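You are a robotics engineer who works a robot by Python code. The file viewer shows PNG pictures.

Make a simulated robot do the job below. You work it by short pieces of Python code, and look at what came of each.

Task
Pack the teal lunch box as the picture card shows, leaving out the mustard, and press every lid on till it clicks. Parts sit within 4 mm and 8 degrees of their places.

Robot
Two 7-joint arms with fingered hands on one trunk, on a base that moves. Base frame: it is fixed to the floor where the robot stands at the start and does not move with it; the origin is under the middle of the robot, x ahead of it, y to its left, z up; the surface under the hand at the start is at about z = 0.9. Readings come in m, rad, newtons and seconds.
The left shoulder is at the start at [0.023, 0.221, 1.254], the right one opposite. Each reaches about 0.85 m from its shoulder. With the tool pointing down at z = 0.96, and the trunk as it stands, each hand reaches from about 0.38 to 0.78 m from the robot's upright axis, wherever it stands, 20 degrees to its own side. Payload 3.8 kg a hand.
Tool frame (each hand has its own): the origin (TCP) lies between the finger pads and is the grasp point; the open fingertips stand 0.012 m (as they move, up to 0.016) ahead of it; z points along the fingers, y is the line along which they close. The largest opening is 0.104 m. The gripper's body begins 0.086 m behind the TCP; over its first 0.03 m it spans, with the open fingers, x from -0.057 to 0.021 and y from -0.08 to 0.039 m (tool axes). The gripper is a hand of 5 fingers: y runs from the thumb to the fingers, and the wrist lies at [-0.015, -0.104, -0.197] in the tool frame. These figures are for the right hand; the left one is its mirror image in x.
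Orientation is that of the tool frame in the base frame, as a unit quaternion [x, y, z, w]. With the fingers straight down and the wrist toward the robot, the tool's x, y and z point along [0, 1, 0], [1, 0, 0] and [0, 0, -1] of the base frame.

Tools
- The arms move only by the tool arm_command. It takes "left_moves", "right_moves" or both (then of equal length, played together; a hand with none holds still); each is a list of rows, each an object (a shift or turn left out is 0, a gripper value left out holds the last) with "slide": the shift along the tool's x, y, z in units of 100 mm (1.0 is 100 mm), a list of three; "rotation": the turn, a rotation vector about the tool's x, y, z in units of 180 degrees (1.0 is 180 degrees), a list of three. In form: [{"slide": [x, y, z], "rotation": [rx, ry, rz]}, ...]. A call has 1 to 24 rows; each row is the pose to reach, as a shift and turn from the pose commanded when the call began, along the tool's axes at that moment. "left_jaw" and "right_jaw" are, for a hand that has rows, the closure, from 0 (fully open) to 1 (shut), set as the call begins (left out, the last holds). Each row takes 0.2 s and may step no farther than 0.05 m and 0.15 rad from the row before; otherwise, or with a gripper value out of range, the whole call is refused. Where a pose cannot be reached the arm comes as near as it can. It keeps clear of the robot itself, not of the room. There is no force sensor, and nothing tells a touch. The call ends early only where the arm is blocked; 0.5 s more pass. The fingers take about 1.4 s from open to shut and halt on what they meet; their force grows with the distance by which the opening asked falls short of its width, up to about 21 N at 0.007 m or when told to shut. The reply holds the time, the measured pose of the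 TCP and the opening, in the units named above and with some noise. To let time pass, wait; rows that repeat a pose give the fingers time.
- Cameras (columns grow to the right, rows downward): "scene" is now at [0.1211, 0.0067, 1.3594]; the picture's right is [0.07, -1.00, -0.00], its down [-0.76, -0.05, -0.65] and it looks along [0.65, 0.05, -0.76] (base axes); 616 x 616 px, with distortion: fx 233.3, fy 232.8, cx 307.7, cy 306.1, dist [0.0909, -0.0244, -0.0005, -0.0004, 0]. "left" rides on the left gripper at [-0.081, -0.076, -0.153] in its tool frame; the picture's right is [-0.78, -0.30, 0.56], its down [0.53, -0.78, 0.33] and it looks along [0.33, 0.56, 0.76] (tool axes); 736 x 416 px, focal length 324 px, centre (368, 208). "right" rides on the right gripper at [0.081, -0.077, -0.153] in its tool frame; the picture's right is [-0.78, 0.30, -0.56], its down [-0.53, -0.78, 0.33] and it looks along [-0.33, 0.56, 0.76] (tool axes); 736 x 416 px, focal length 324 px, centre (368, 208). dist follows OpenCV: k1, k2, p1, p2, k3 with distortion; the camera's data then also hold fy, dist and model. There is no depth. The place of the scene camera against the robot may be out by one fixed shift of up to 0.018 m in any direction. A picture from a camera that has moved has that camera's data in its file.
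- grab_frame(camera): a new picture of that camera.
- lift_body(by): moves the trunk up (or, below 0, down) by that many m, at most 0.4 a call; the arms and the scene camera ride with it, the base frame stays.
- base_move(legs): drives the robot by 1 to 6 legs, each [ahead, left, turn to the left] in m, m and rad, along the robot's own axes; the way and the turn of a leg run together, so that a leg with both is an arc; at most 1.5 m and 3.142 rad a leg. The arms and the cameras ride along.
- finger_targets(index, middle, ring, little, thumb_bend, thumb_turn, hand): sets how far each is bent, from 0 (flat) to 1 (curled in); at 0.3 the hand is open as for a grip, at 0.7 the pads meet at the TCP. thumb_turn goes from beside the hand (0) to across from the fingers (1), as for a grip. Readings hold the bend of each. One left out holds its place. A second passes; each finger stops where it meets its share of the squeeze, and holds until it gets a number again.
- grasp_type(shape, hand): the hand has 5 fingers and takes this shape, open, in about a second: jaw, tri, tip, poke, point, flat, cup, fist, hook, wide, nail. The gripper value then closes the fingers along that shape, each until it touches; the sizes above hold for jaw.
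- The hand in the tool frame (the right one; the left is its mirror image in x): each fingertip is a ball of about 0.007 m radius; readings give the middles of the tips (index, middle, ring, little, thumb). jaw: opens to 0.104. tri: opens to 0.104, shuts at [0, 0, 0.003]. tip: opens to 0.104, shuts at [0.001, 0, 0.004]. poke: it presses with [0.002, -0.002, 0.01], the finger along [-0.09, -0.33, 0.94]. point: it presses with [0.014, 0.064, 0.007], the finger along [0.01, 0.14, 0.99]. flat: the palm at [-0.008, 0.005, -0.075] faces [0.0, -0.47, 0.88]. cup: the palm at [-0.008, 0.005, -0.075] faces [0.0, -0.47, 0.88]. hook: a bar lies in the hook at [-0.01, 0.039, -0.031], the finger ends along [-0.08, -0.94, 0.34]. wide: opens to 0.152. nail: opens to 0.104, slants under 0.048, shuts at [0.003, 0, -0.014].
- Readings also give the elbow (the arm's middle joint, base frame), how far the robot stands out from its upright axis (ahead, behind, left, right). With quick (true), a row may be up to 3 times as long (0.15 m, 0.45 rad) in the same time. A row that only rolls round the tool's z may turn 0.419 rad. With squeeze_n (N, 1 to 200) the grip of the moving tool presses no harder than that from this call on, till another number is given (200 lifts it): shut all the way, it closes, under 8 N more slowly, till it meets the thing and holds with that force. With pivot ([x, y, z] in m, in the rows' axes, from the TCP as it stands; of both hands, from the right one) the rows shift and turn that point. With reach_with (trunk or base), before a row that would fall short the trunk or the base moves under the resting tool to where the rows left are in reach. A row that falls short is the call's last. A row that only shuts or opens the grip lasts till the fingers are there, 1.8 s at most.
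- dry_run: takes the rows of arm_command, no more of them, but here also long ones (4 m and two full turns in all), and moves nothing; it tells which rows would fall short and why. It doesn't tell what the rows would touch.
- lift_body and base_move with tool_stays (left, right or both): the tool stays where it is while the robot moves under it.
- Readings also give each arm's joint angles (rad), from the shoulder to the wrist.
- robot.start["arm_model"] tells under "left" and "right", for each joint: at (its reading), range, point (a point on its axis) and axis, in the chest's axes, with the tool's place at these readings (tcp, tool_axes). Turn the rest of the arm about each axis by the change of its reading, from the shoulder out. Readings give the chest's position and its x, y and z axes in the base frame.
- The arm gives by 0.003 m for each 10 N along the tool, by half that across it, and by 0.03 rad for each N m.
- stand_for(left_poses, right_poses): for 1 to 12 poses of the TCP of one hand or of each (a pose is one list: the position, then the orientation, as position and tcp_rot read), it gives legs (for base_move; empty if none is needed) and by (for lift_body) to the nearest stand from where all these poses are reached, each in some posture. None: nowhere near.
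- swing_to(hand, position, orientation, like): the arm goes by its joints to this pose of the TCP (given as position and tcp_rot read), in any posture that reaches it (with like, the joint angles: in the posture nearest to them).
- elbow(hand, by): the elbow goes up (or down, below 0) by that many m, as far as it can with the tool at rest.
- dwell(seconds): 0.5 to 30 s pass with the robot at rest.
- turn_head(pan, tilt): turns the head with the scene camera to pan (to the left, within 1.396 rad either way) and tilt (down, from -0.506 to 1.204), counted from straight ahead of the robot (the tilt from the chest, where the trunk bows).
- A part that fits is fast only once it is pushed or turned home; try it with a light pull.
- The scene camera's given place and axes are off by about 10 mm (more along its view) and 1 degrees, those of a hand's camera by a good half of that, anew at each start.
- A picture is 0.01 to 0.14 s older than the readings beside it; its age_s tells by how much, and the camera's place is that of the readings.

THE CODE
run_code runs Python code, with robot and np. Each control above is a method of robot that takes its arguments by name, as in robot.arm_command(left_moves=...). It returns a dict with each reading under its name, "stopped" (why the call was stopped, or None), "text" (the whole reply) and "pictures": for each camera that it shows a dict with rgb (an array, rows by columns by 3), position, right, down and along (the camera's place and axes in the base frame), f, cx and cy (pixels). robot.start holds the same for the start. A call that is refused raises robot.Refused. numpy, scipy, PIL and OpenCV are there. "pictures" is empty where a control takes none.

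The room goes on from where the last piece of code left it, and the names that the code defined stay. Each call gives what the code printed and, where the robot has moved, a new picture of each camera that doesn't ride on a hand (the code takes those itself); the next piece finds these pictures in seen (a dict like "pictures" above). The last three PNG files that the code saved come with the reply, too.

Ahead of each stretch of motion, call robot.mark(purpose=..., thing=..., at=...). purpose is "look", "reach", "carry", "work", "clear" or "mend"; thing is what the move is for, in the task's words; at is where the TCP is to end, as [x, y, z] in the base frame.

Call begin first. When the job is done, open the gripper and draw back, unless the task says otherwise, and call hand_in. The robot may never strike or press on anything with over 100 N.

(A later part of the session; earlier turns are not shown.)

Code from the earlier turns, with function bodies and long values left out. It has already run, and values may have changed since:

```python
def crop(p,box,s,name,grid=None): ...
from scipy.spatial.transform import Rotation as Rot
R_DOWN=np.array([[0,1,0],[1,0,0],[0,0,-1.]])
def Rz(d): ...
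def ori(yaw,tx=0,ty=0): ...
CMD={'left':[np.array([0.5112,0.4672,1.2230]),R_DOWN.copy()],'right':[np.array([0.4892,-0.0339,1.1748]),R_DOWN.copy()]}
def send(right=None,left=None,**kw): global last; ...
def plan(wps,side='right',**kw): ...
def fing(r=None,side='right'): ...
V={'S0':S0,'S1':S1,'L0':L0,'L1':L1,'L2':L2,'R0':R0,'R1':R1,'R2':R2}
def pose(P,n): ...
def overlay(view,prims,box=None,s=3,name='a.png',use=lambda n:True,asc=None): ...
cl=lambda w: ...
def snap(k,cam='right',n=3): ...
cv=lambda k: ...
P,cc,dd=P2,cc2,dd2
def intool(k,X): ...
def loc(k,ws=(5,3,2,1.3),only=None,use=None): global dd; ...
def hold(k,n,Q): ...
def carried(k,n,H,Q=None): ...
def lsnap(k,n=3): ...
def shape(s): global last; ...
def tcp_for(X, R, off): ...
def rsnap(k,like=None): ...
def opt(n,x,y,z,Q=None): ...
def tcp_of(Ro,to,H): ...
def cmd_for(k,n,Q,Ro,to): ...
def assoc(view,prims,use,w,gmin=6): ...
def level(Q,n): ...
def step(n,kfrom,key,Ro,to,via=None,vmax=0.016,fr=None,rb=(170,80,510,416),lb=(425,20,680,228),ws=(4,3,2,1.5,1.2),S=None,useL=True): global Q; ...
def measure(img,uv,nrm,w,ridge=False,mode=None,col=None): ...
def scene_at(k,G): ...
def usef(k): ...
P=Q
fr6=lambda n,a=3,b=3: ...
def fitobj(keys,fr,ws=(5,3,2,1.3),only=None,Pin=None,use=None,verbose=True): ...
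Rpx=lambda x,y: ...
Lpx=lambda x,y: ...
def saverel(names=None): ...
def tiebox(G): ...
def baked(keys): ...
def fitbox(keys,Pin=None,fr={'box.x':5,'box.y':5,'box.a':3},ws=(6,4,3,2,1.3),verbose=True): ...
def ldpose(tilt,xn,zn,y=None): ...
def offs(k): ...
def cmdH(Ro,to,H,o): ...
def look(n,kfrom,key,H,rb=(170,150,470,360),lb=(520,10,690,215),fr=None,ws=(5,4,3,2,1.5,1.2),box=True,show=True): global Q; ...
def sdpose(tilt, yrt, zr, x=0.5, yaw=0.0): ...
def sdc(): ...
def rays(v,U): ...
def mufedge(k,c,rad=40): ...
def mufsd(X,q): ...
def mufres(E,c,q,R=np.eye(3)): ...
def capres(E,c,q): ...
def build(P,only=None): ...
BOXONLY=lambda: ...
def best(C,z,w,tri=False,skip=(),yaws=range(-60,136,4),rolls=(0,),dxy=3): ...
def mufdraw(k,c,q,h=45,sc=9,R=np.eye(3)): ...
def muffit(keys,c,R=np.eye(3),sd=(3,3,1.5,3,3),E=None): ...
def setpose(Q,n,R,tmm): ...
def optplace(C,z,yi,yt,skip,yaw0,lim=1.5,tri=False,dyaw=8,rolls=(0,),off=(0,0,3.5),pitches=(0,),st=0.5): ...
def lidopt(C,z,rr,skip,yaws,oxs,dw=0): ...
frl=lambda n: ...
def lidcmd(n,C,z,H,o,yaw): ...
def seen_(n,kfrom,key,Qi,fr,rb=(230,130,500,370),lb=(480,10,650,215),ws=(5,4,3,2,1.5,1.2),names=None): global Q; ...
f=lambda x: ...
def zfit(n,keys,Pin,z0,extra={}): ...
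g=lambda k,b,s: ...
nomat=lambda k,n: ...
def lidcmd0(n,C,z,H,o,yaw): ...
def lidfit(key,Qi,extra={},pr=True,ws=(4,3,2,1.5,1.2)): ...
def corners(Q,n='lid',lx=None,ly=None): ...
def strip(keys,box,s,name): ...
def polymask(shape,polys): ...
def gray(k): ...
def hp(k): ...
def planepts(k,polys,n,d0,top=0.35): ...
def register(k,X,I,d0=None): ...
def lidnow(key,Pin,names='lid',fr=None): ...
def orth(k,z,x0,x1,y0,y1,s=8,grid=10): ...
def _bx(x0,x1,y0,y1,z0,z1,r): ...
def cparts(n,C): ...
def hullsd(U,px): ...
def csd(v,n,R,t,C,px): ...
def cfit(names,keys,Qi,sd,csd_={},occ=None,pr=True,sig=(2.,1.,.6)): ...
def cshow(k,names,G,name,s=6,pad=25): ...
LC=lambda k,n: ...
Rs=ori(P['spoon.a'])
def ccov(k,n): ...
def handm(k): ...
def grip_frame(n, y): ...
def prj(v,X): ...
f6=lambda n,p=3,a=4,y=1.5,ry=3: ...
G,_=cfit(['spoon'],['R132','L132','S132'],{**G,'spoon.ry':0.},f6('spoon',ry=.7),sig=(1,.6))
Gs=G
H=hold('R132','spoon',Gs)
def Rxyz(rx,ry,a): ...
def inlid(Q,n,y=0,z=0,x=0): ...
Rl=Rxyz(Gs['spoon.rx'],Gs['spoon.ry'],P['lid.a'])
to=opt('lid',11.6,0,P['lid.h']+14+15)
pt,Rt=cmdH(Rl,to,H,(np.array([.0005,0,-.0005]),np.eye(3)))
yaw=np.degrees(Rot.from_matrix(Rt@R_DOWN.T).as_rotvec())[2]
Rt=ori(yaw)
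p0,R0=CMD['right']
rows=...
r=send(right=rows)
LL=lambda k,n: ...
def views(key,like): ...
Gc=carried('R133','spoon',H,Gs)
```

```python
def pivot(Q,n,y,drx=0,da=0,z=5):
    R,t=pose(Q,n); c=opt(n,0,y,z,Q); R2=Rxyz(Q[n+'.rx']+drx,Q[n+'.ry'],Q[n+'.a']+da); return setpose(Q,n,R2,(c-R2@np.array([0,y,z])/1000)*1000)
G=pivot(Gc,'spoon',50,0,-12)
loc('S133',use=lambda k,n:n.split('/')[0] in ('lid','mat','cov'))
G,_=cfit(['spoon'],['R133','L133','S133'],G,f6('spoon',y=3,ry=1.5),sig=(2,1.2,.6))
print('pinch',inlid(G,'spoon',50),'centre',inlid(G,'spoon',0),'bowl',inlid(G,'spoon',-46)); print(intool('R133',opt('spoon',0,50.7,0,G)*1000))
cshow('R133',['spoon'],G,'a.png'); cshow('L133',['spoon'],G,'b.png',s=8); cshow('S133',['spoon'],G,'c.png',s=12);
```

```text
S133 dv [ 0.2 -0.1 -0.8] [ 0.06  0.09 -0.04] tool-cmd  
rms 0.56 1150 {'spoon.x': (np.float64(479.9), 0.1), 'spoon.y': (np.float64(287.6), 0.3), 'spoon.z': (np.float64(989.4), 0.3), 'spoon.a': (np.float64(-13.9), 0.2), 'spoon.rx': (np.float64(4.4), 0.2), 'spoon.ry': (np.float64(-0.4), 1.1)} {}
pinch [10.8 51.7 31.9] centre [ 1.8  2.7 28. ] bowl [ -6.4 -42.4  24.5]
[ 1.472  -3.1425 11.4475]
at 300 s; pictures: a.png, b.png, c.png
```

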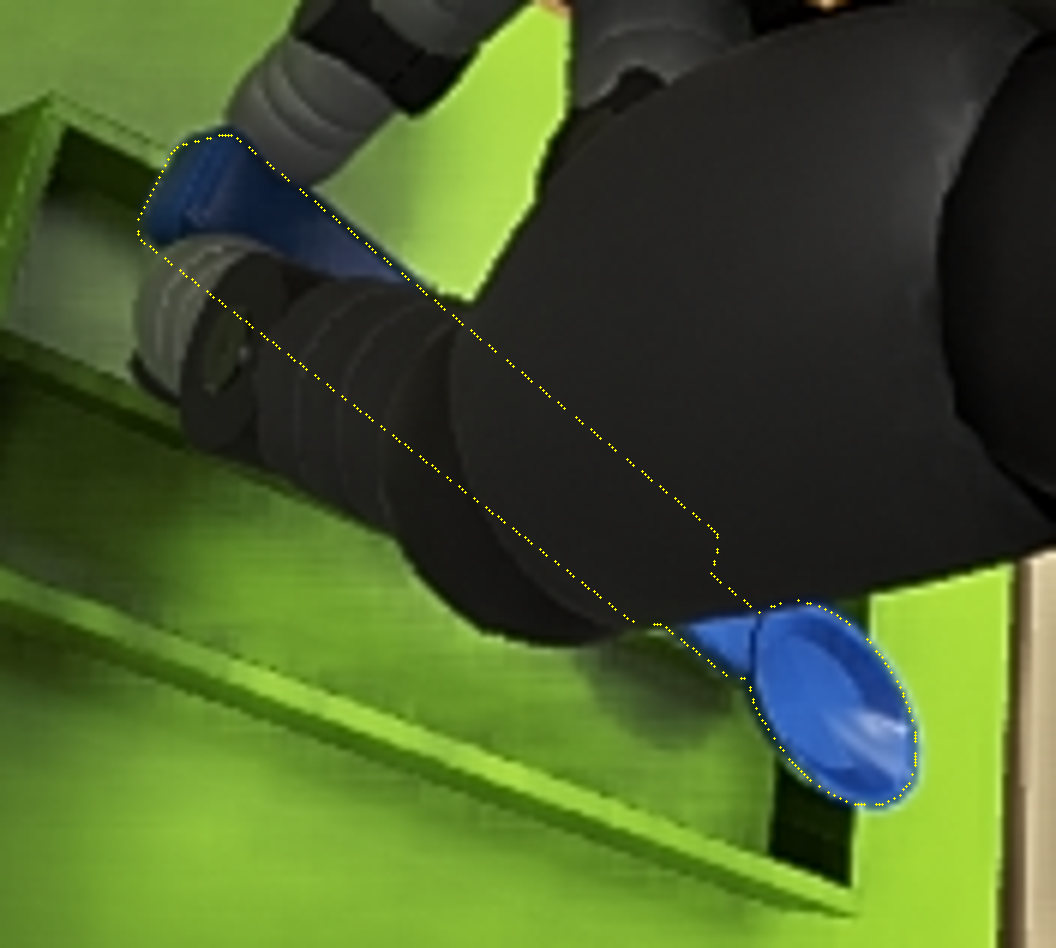

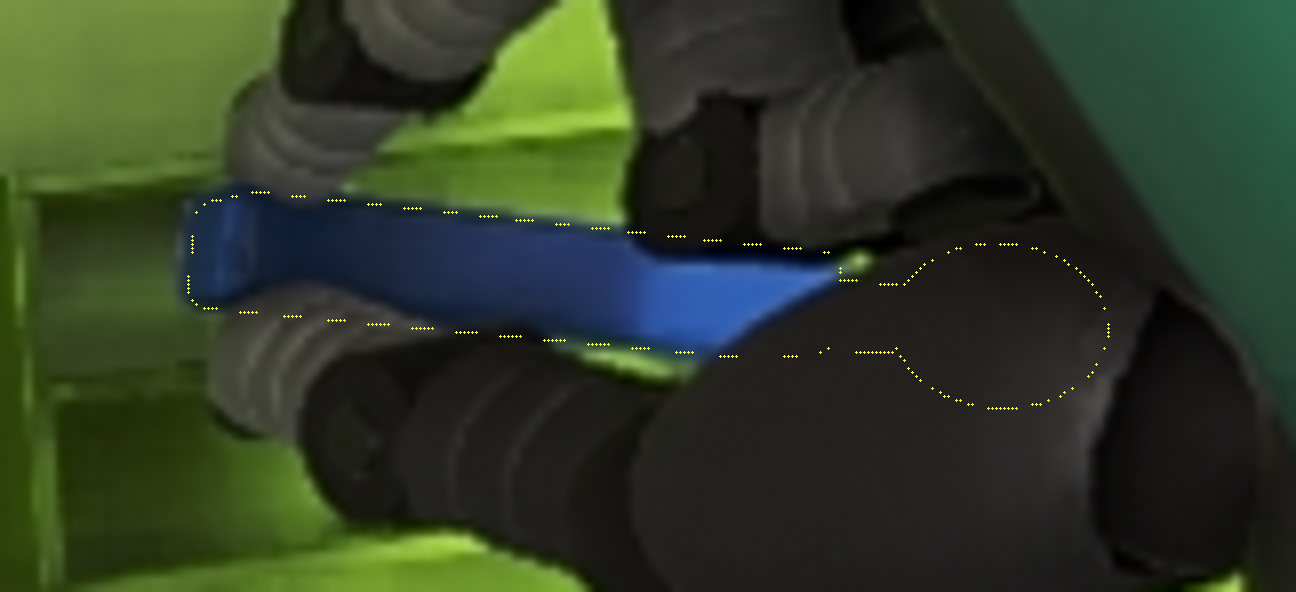

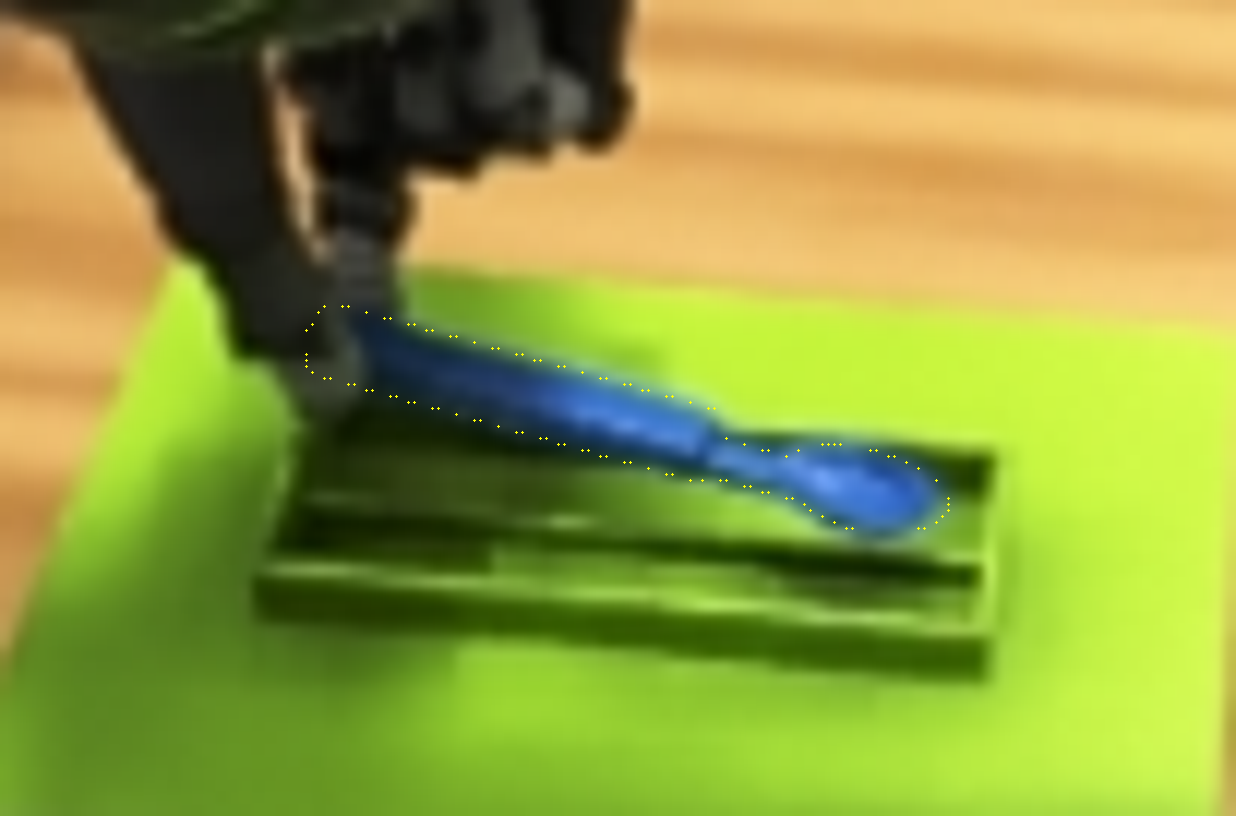

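```python
Gs=G; H=hold('R133','spoon',Gs); o=offs('R133')
def slotpose(xs,zp,pitch,yp=50,y0=0.8,ry=0.):
    R=Rxyz(pitch,ry,P['lid.a']); c=opt('lid',xs,y0+yp*np.cos(np.radians(pitch))+0.3,P['lid.h']+zp); return R,c-R@np.array([0,yp,0])/1000
pt,Rt=cmdH(*slotpose(11.6,23,7,ry=Gs['spoon.ry']),H,o); print(pt,np.degrees(Rot.from_matrix(Rt@R_DOWN.T).as_rotvec()))
robot.mark(purpose='carry',thing='spoon',at=[float(v) for v in pt-[0,0,.0076]])
p0,R0=CMD['right']
Rm=Rot.from_rotvec(Rot.from_matrix(Rt@R0.T).as_rotvec()*.75).as_matrix()@R0
r=send(right=plan([(p0*.6+pt*.4,Rm),(pt,Rt)],n=4)); fing(r)
views('134','133'); loc('R134',use=LL); snap('S134','scene'); loc('S134',use=lambda k,n:n.split('/')[0] in ('lid','mat','cov'))
Gc=carried('R134','spoon',H,Gs); print('carried: pinch',inlid(Gc,'spoon',50),'bowl',inlid(Gc,'spoon',-46))
G,_=cfit(['spoon'],['R134','L134','S134'],Gc,f6('spoon',y=3,ry=1.5),sig=(2,1.2,.6))
print('pinch',inlid(G,'spoon',50),'centre',inlid(G,'spoon',0),'bowl',inlid(G,'spoon',-46)); print(intool('R134',opt('spoon',0,50.7,0,G)*1000))
cshow('R134',['spoon'],G,'a.png',pad=40); cshow('L134',['spoon'],G,'b.png',s=8); cshow('S134',['spoon'],G,'c.png',s=12);
```

```text
[0.4952 0.3339 0.9973] [ 2.5923 -0.2167  2.0829]
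right t 300.8 stopped None pos [0.496  0.3342 0.9968] err mm [ 0.8  0.3 -0.5] deg [-0.16 -0.11  0.02] w 0.0045 q [1.667, 0.082, -1.78, 1.524, 0.96, -1.269, 1.583]
tip [0.67, 1.0, 1.0, 1.0, 0.67, 1.0] [[1.9, 8.4, 4.8], [-7.5, -2.9, -59.4], [-25.1, -3.9, -65.8], [-36.5, -5.7, -71.4], [-0.6, -13.1, 2.6]]
R134 dv [ 0.3 -1.4 -0.3] [ 0.01 -0.06 -0.09] tool-cmd [ 0.9  0.9 -0.7] [-0.13 -0.01  0.07]
S134 dv [ 0.1 -0.1 -0.8] [ 0.07  0.09 -0.04] tool-cmd  
carried: pinch [11.9 51.8 23.7] bowl [ 12.2 -43.5  12. ]
rms 0.49 946 {'spoon.x': (np.float64(496.5), 0.2), 'spoon.y': (np.float64(283.9), 0.2), 'spoon.z': (np.float64(979.6), 0.2), 'spoon.a': (np.float64(2.8), 0.2), 'spoon.rx': (np.float64(4.9), 0.1), 'spoon.ry': (np.float64(2.0), 1.3)} {}
pinch [13.3 49.5 22.5] centre [18.6 -0.  18.2] bowl [ 23.4 -45.6  14.3]
[-0.9877 -2.0255 12.5754]
at 301 s; pictures: scene, a.png, b.png, c.png
```

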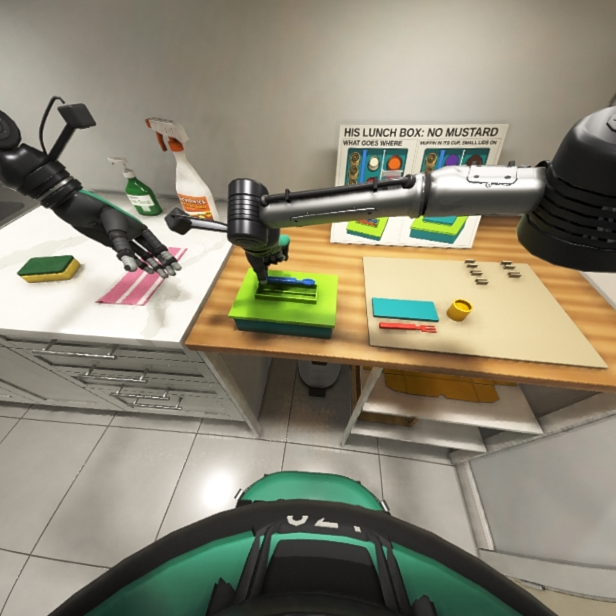

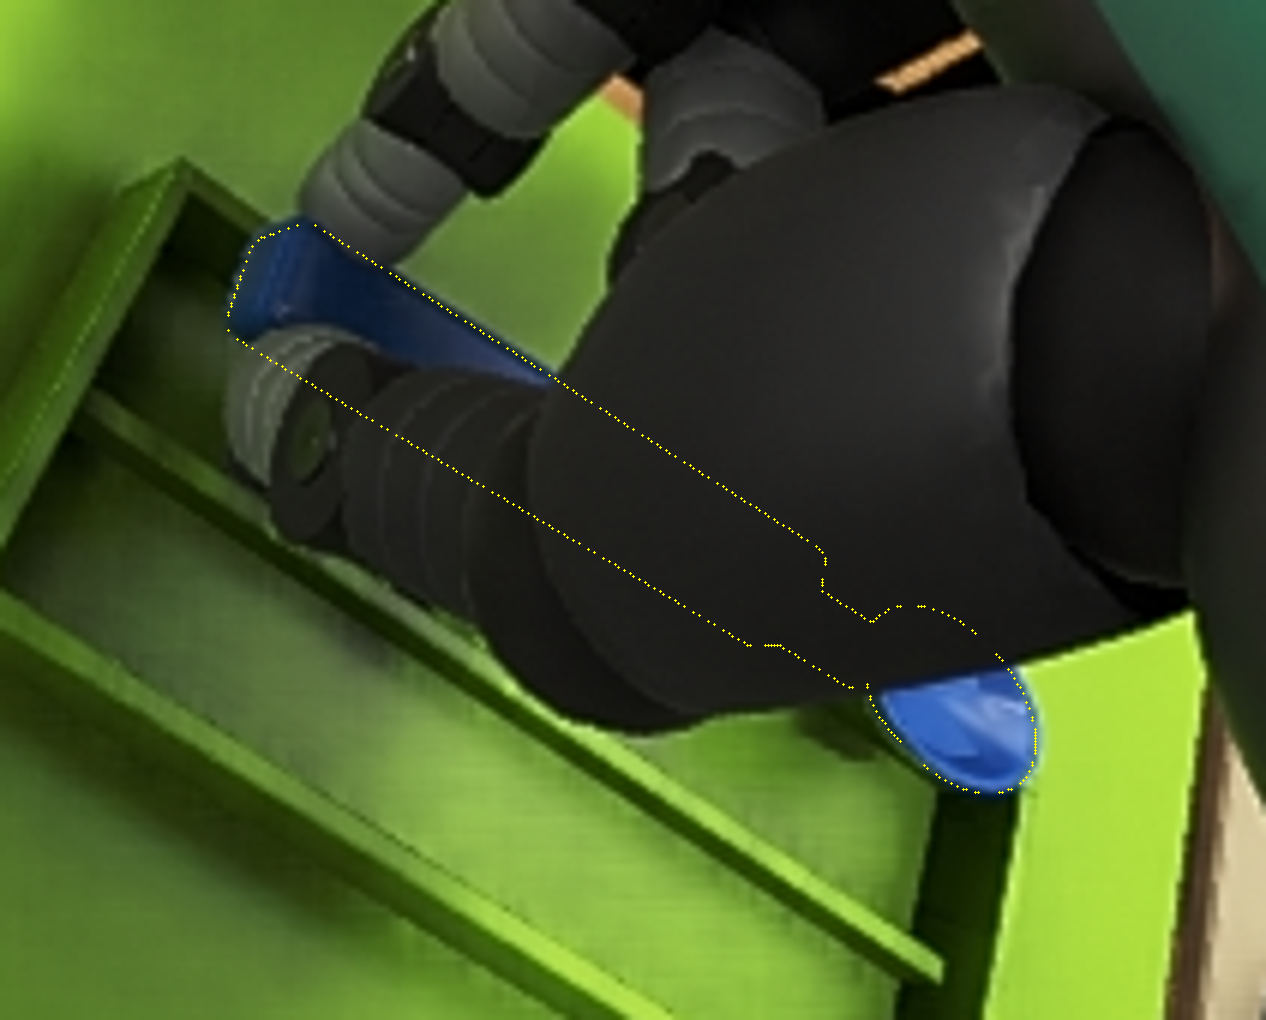

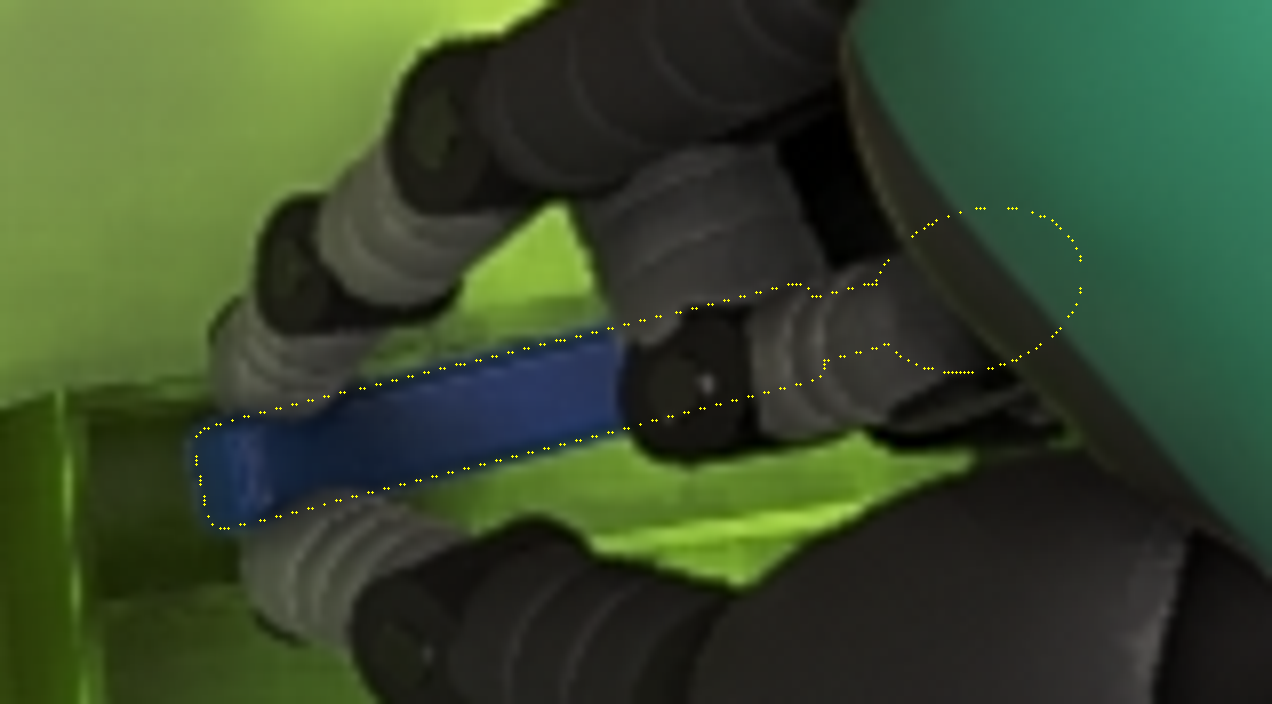

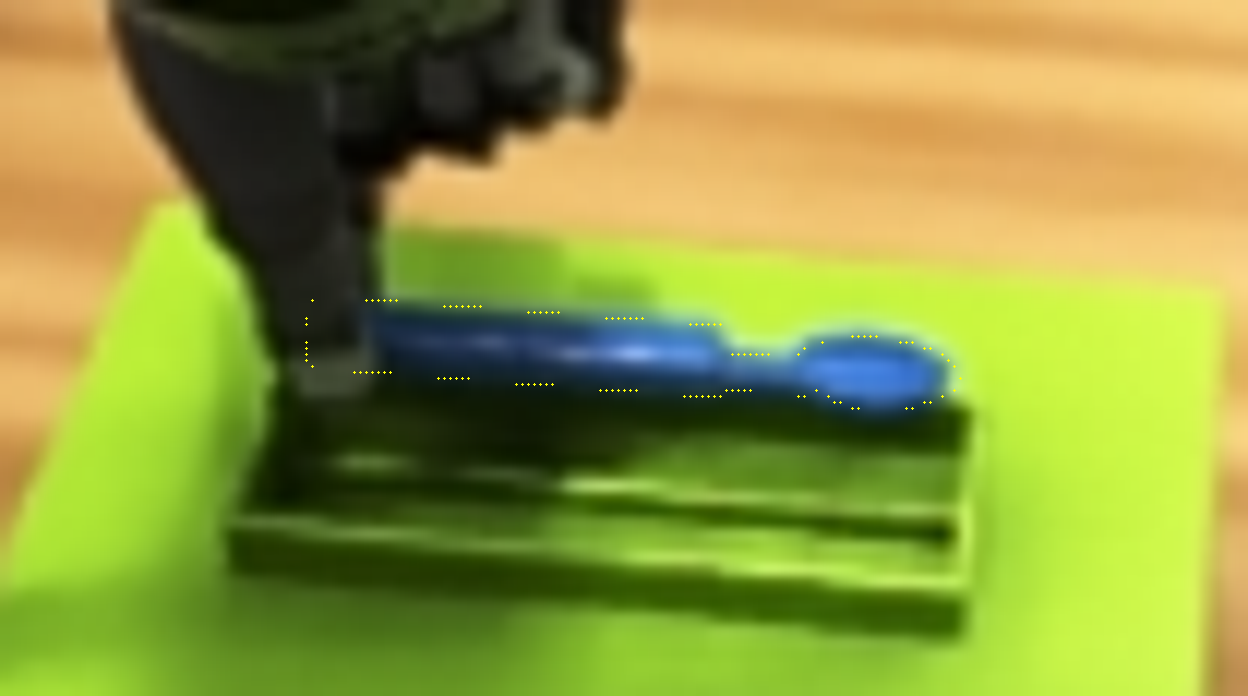

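```python
Gs=G; H=hold('R134','spoon',Gs); o=offs('R134')
p1,R1=cmdH(*slotpose(11.8,22.0,5.0,ry=Gs['spoon.ry']),H,o)
pt,Rt=cmdH(*slotpose(11.4,15.2,7.5,ry=Gs['spoon.ry']),H,o); print(pt,np.degrees(Rot.from_matrix(Rt@R_DOWN.T).as_rotvec()))
p0,R0=CMD['right']
def mix(pa,Ra,pb,Rb,t): return (pa*(1-t)+pb*t,Rot.from_rotvec(Rot.from_matrix(Rb@Ra.T).as_rotvec()*t).as_matrix()@Ra)
robot.mark(purpose='carry',thing='spoon',at=[float(v) for v in pt])
r=send(right=[mix(p0,R0,p1,R1,.55),(p1,R1),mix(p1,R1,pt,Rt,.6),(pt,Rt)]); fing(r)
def cutl(n,key,like,Gs,H,yp=50,yh=-46,sig=(2,1.2,.6),occ=None):
    views(key,like); loc('R'+key,use=LL); snap('S'+key,'scene'); loc('S'+key,use=lambda k,n:n.split('/')[0] in ('lid','mat','cov'))
    Gc=carried('R'+key,n,H,Gs) if H is not None else Gs; print('expected: handle',inlid(Gc,n,yp),'head',inlid(Gc,n,yh))
    G,_=cfit([n],['R'+key,'L'+key,'S'+key],Gc,f6(n,y=3,ry=1.5),sig=sig,occ=occ)
    print('handle',inlid(G,n,yp),'centre',inlid(G,n,-.8),'head',inlid(G,n,yh))
    cshow('R'+key,[n],G,'a.png',pad=40); cshow('L'+key,[n],G,'b.png',s=8); cshow('S'+key,[n],G,'c.png',s=12); return G
G=cutl('spoon','135','134',Gs,H)
```

```text
[0.4935 0.3344 0.99  ] [ 5.1664 -0.411  -4.292 ]
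right t 302.2 stopped None pos [0.4941 0.3337 0.9903] err mm [ 0.6 -0.7  0.3] deg [-0.22  0.17  0.08] w 0.0045 q [1.639, 0.073, -1.773, 1.52, 0.935, -1.311, 1.703]
tip [0.67, 1.0, 1.0, 1.0, 0.67, 1.0] [[1.9, 8.4, 4.8], [-7.5, -2.9, -59.4], [-25.1, -3.9, -65.8], [-36.5, -5.7, -71.4], [-0.6, -13.1, 2.6]]
R135 dv [-0.1 -0.7 -0.2] [-0.04 -0.04 -0.06] tool-cmd [ 1.   0.9 -0.6] [-0.25  0.36  0.09]
S135 dv [ 0.3 -0.1 -0.9] [ 0.07  0.09 -0.05] tool-cmd  
expected: handle [11.4 50.6 15.3] head [ 10.9 -44.6   3.1]
rms 0.51 806 {'spoon.x': (np.float64(489.7), 0.2), 'spoon.y': (np.float64(286.0), 0.3), 'spoon.z': (np.float64(970.4), 0.3), 'spoon.a': (np.float64(-2.7), 0.2), 'spoon.rx': (np.float64(8.2), 0.2), 'spoon.ry': (np.float64(1.9), 1.3)} {}
handle [11.2 51.2 16.1] centre [11.6  0.9  8.9] head [ 12.  -43.8   2.4]
at 302 s; pictures: scene, a.png, b.png, c.png
```

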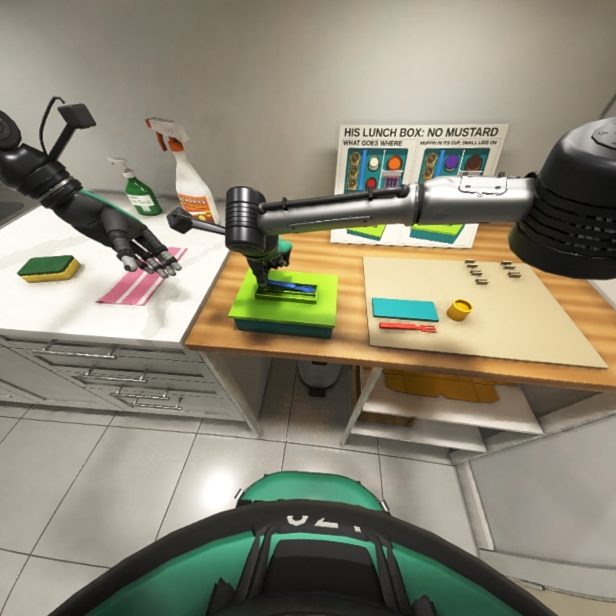

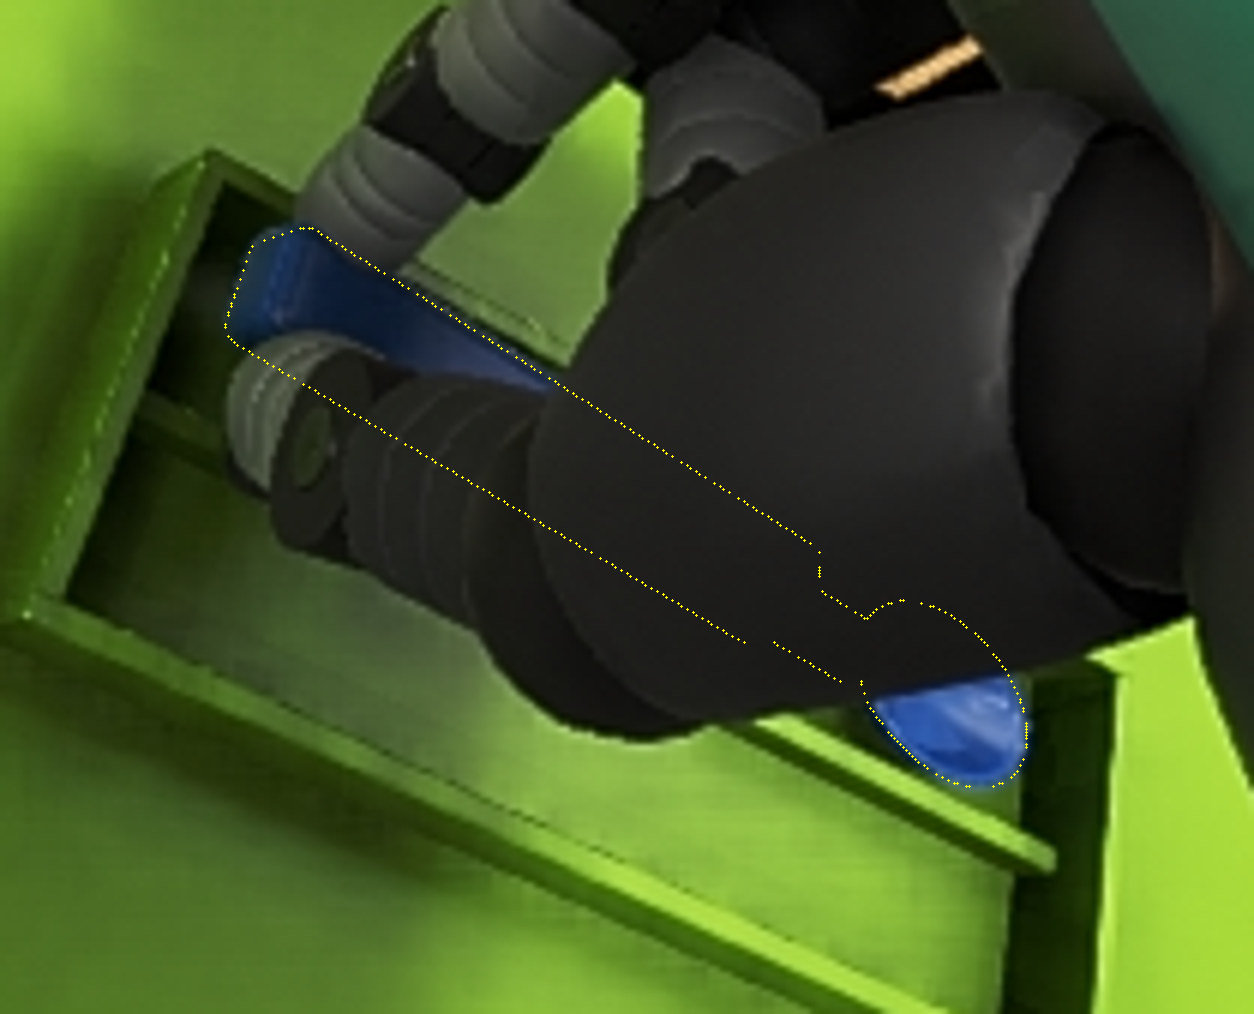

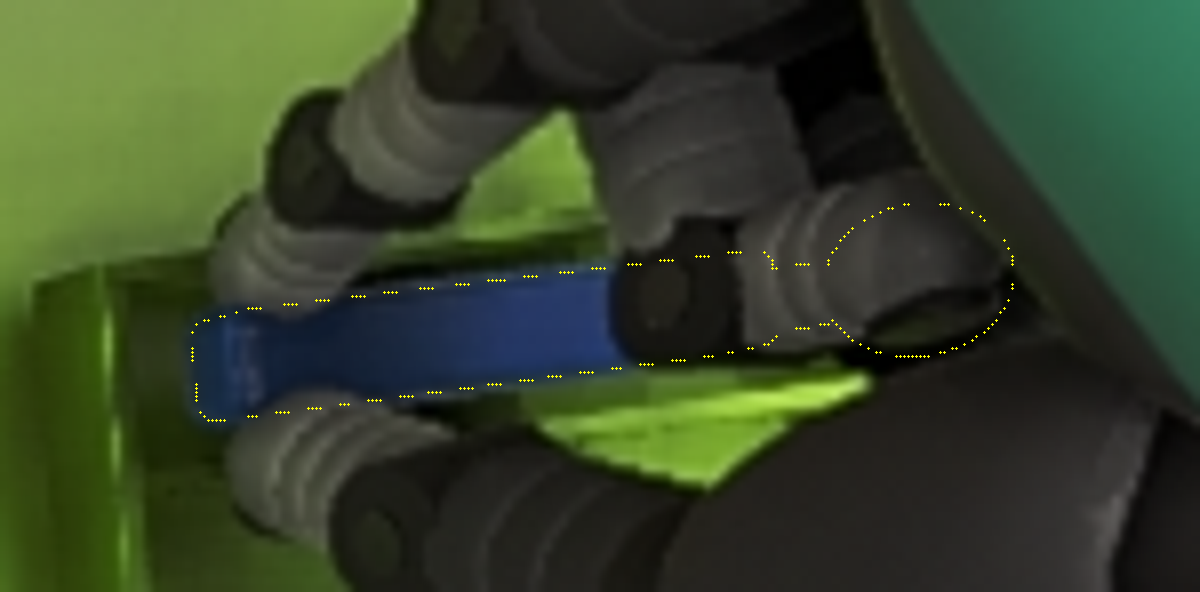

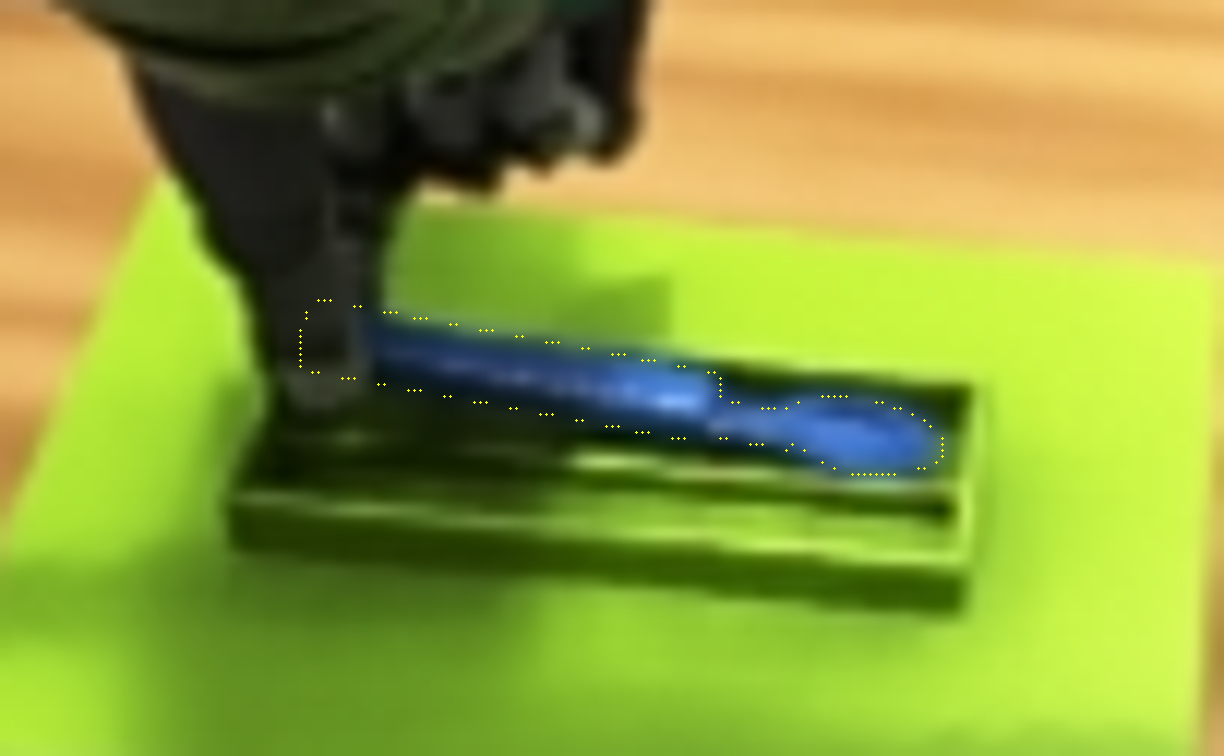

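```python
p0,R0=CMD['right']; p1=p0+[0.0002,-0.0006,-0.0008]
robot.mark(purpose='clear',thing='spoon',at=[float(v) for v in p1])
r=send(right=[(p1,R0),(p1,R0),(p1,R0)],right_jaw=cl(20)); fing(r)
R,t=slotpose(11.6,0,0); Gs=setpose(G,'spoon',R,t*1000)
G=cutl('spoon','136','135',Gs,None)
```

```text
right t 303.3 stopped None pos [0.4947 0.3342 0.9904] err mm [1.  0.4 1.2] deg [-0.22  0.17  0.08] w 0.0172 q [1.639, 0.075, -1.773, 1.522, 0.934, -1.311, 1.703]
tip [0.61, 0.98, 1.0, 1.0, 0.62, 1.0] [[-0.8, 17.6, 4.0], [-8.3, -4.0, -54.3], [-26.3, -6.4, -63.1], [-37.2, -6.9, -68.6], [-0.7, -19.5, 3.4]]
R136 dv [ 0.2 -1.   0. ] [-0.02 -0.01 -0.05] tool-cmd [0.8 0.7 0. ] [-0.27  0.35  0.22]
S136 dv [ 0.3 -0.1 -0.9] [ 0.06  0.1  -0.05] tool-cmd  
expected: handle [11.6 51.1  0. ] head [ 11.6 -44.9   0. ]
rms 0.49 684 {'spoon.x': (np.float64(489.8), 0.1), 'spoon.y': (np.float64(285.4), 0.4), 'spoon.z': (np.float64(965.5), 0.4), 'spoon.a': (np.float64(-3.0), 0.2), 'spoon.rx': (np.float64(3.5), 0.3), 'spoon.ry': (np.float64(-0.2), 1.3)} {}
handle [11.4 50.9  7.1] centre [11.8  0.2  4.1] head [ 12.1 -44.9   1.3]
at 303 s; pictures: scene, a.png, b.png, c.png
```

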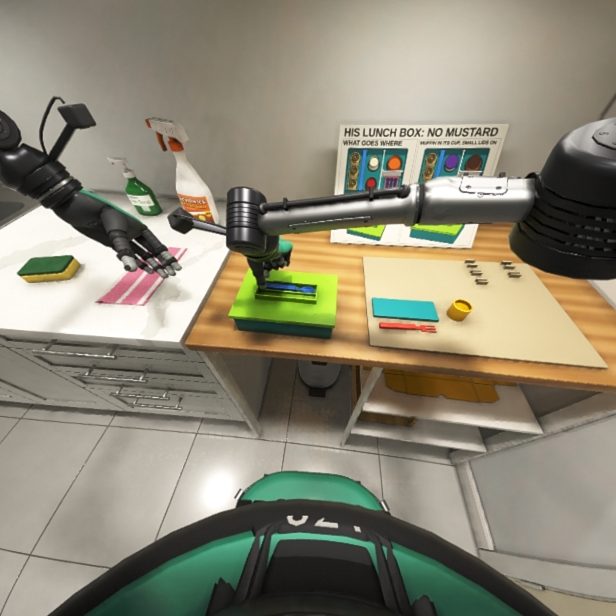

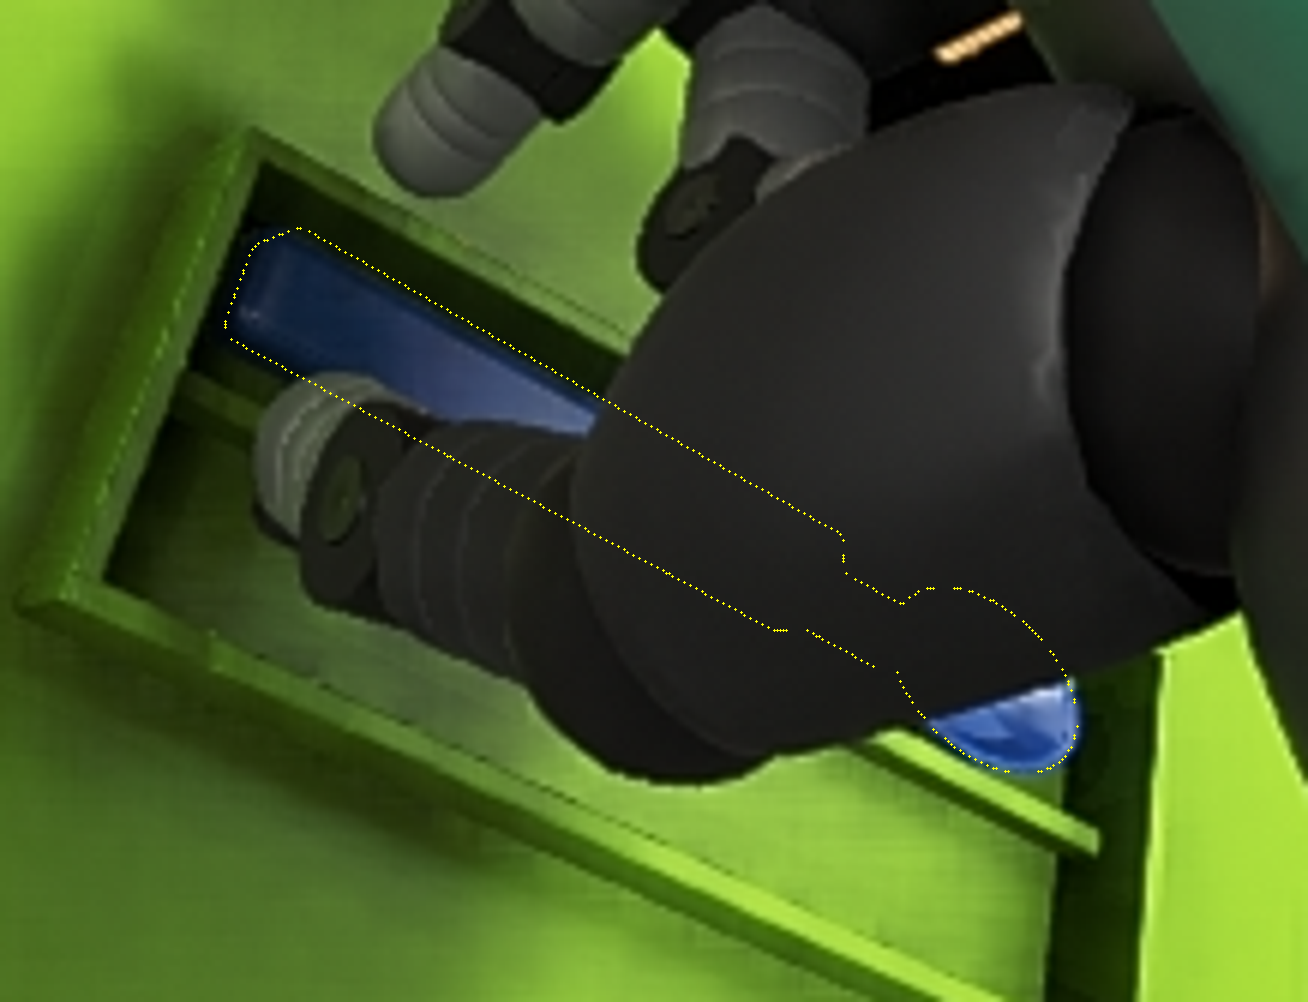

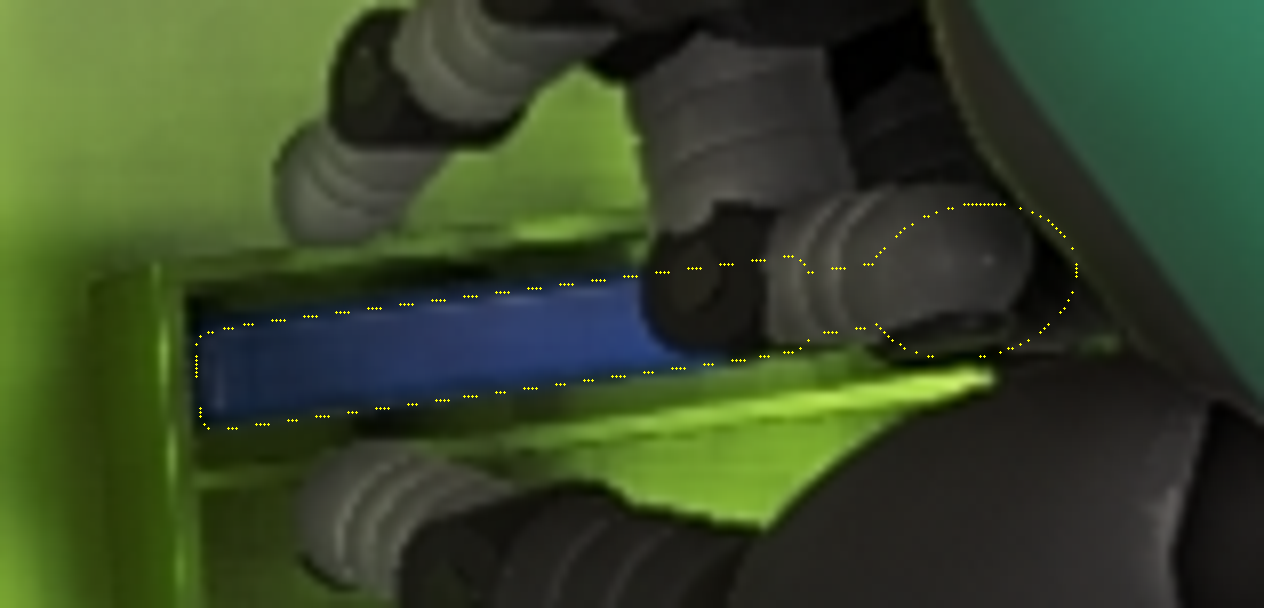

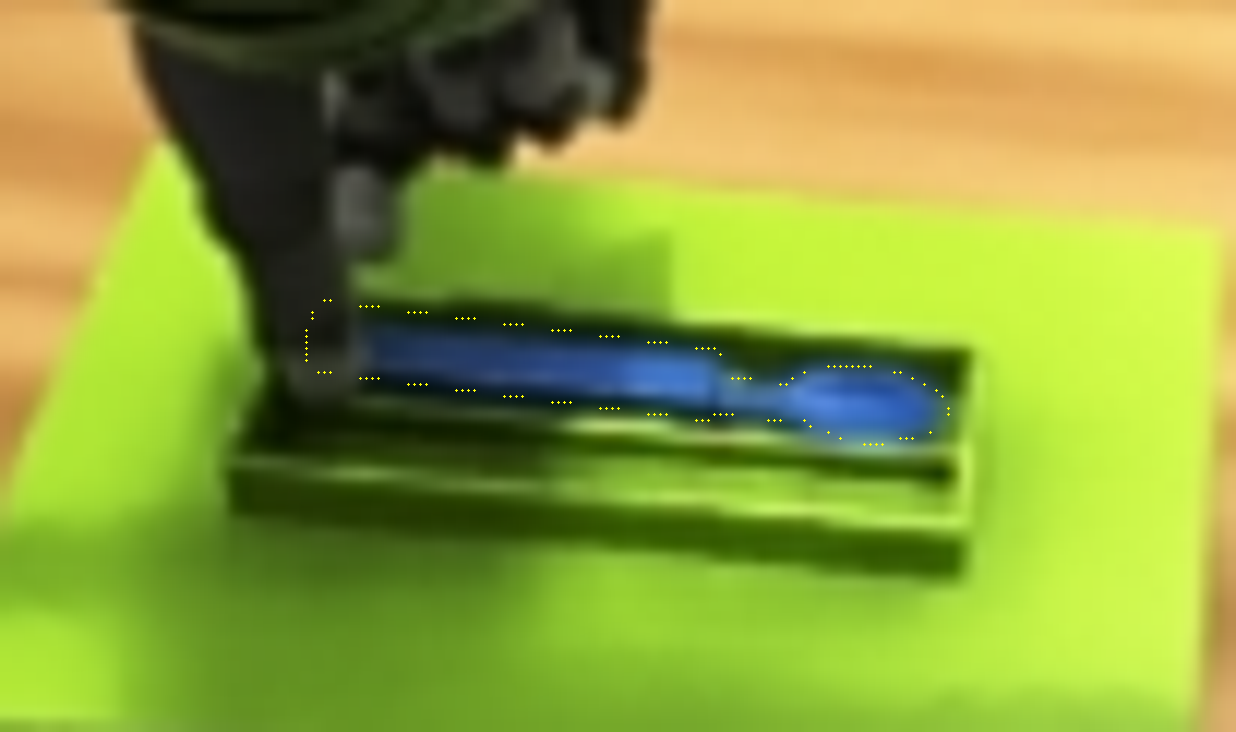

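```python
R,t=slotpose(11.7,0,0); P.update({k:v for k,v in setpose(P,'spoon',R,t*1000).items() if k.startswith('spoon')})
G=pivot({**P,'fork.rx':0.,'fork.ry':0.},'fork',58,0,3.5)
G,_=cfit(['fork'],['S136','S135','L132'],G,{'fork.x':3,'fork.y':1.5,'fork.a':3},sig=(1.2,.6))
P.update({k:v for k,v in G.items() if k.startswith('fork')})
Rc,tc=pose(P,'cov')
for y in (50,30,15,0,-55): print(y,'gap to cover',(-(Rc.T@(opt('fork',5.8,y,0)-tc))[0]*1000-P['cov.lx']/2).round(1))
Rf=ori(P['fork.a']); Xf=opt('fork',0,20,0)*1000
hov=tcp_for(Xf,Rf,(0,13,14.5))+[0,0,0.045]
p0,R0=CMD['right']
robot.mark(purpose='reach',thing='fork',at=[float(v) for v in hov-[0,0,0.045]])
rows=plan([(p0+[0,-0.004,0.022],R0),(np.array([0.435,0.12,1.005]),Rf),(hov,Rf)],vmax=0.045,blend=[0.012,0.04]); print(len(rows))
r=send(right=rows)
shape('tri')
views('137','136'); loc('R137',use=LC)
overlay(cv('R137'),build(P),None,2,'a.png'); crop(V['L137'],(480,60,736,220),6,'b.png')
```

```text
rms 0.35 1420 {'fork.x': (np.float64(436.9), 0.1), 'fork.y': (np.float64(13.2), 0.3), 'fork.a': (np.float64(0.0), 0.2)} {}
50 gap to cover 19.7
30 gap to cover 18.8
15 gap to cover 18.1
0 gap to cover 17.4
-55 gap to cover 15.0
10
right t 305.7 stopped None pos [0.4252 0.0331 0.9659] err mm [ 1.3 -0.1 -0.7] deg [-0.08 -0.08 -0.08] w 0.0181 q [1.724, 1.115, -1.988, 2.29, 0.724, -1.129, 1.435]
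tri [0.31, 0.35, 0.95, 0.96, 0.34, 0.98] [[7.9, 58.1, 3.5], [-10.2, 51.9, 4.3], [-24.9, -6.5, -56.1], [-37.1, -8.7, -61.9], [0.4, -58.2, 2.5]]
R137 dv [-0.6  0.6 -0.8] [-0.07 -0.04  0.04] tool-cmd [ 1.7  1.5 -1. ] [-0.04  0.13 -0.22]
at 307 s; pictures: scene, a.png, b.png
```

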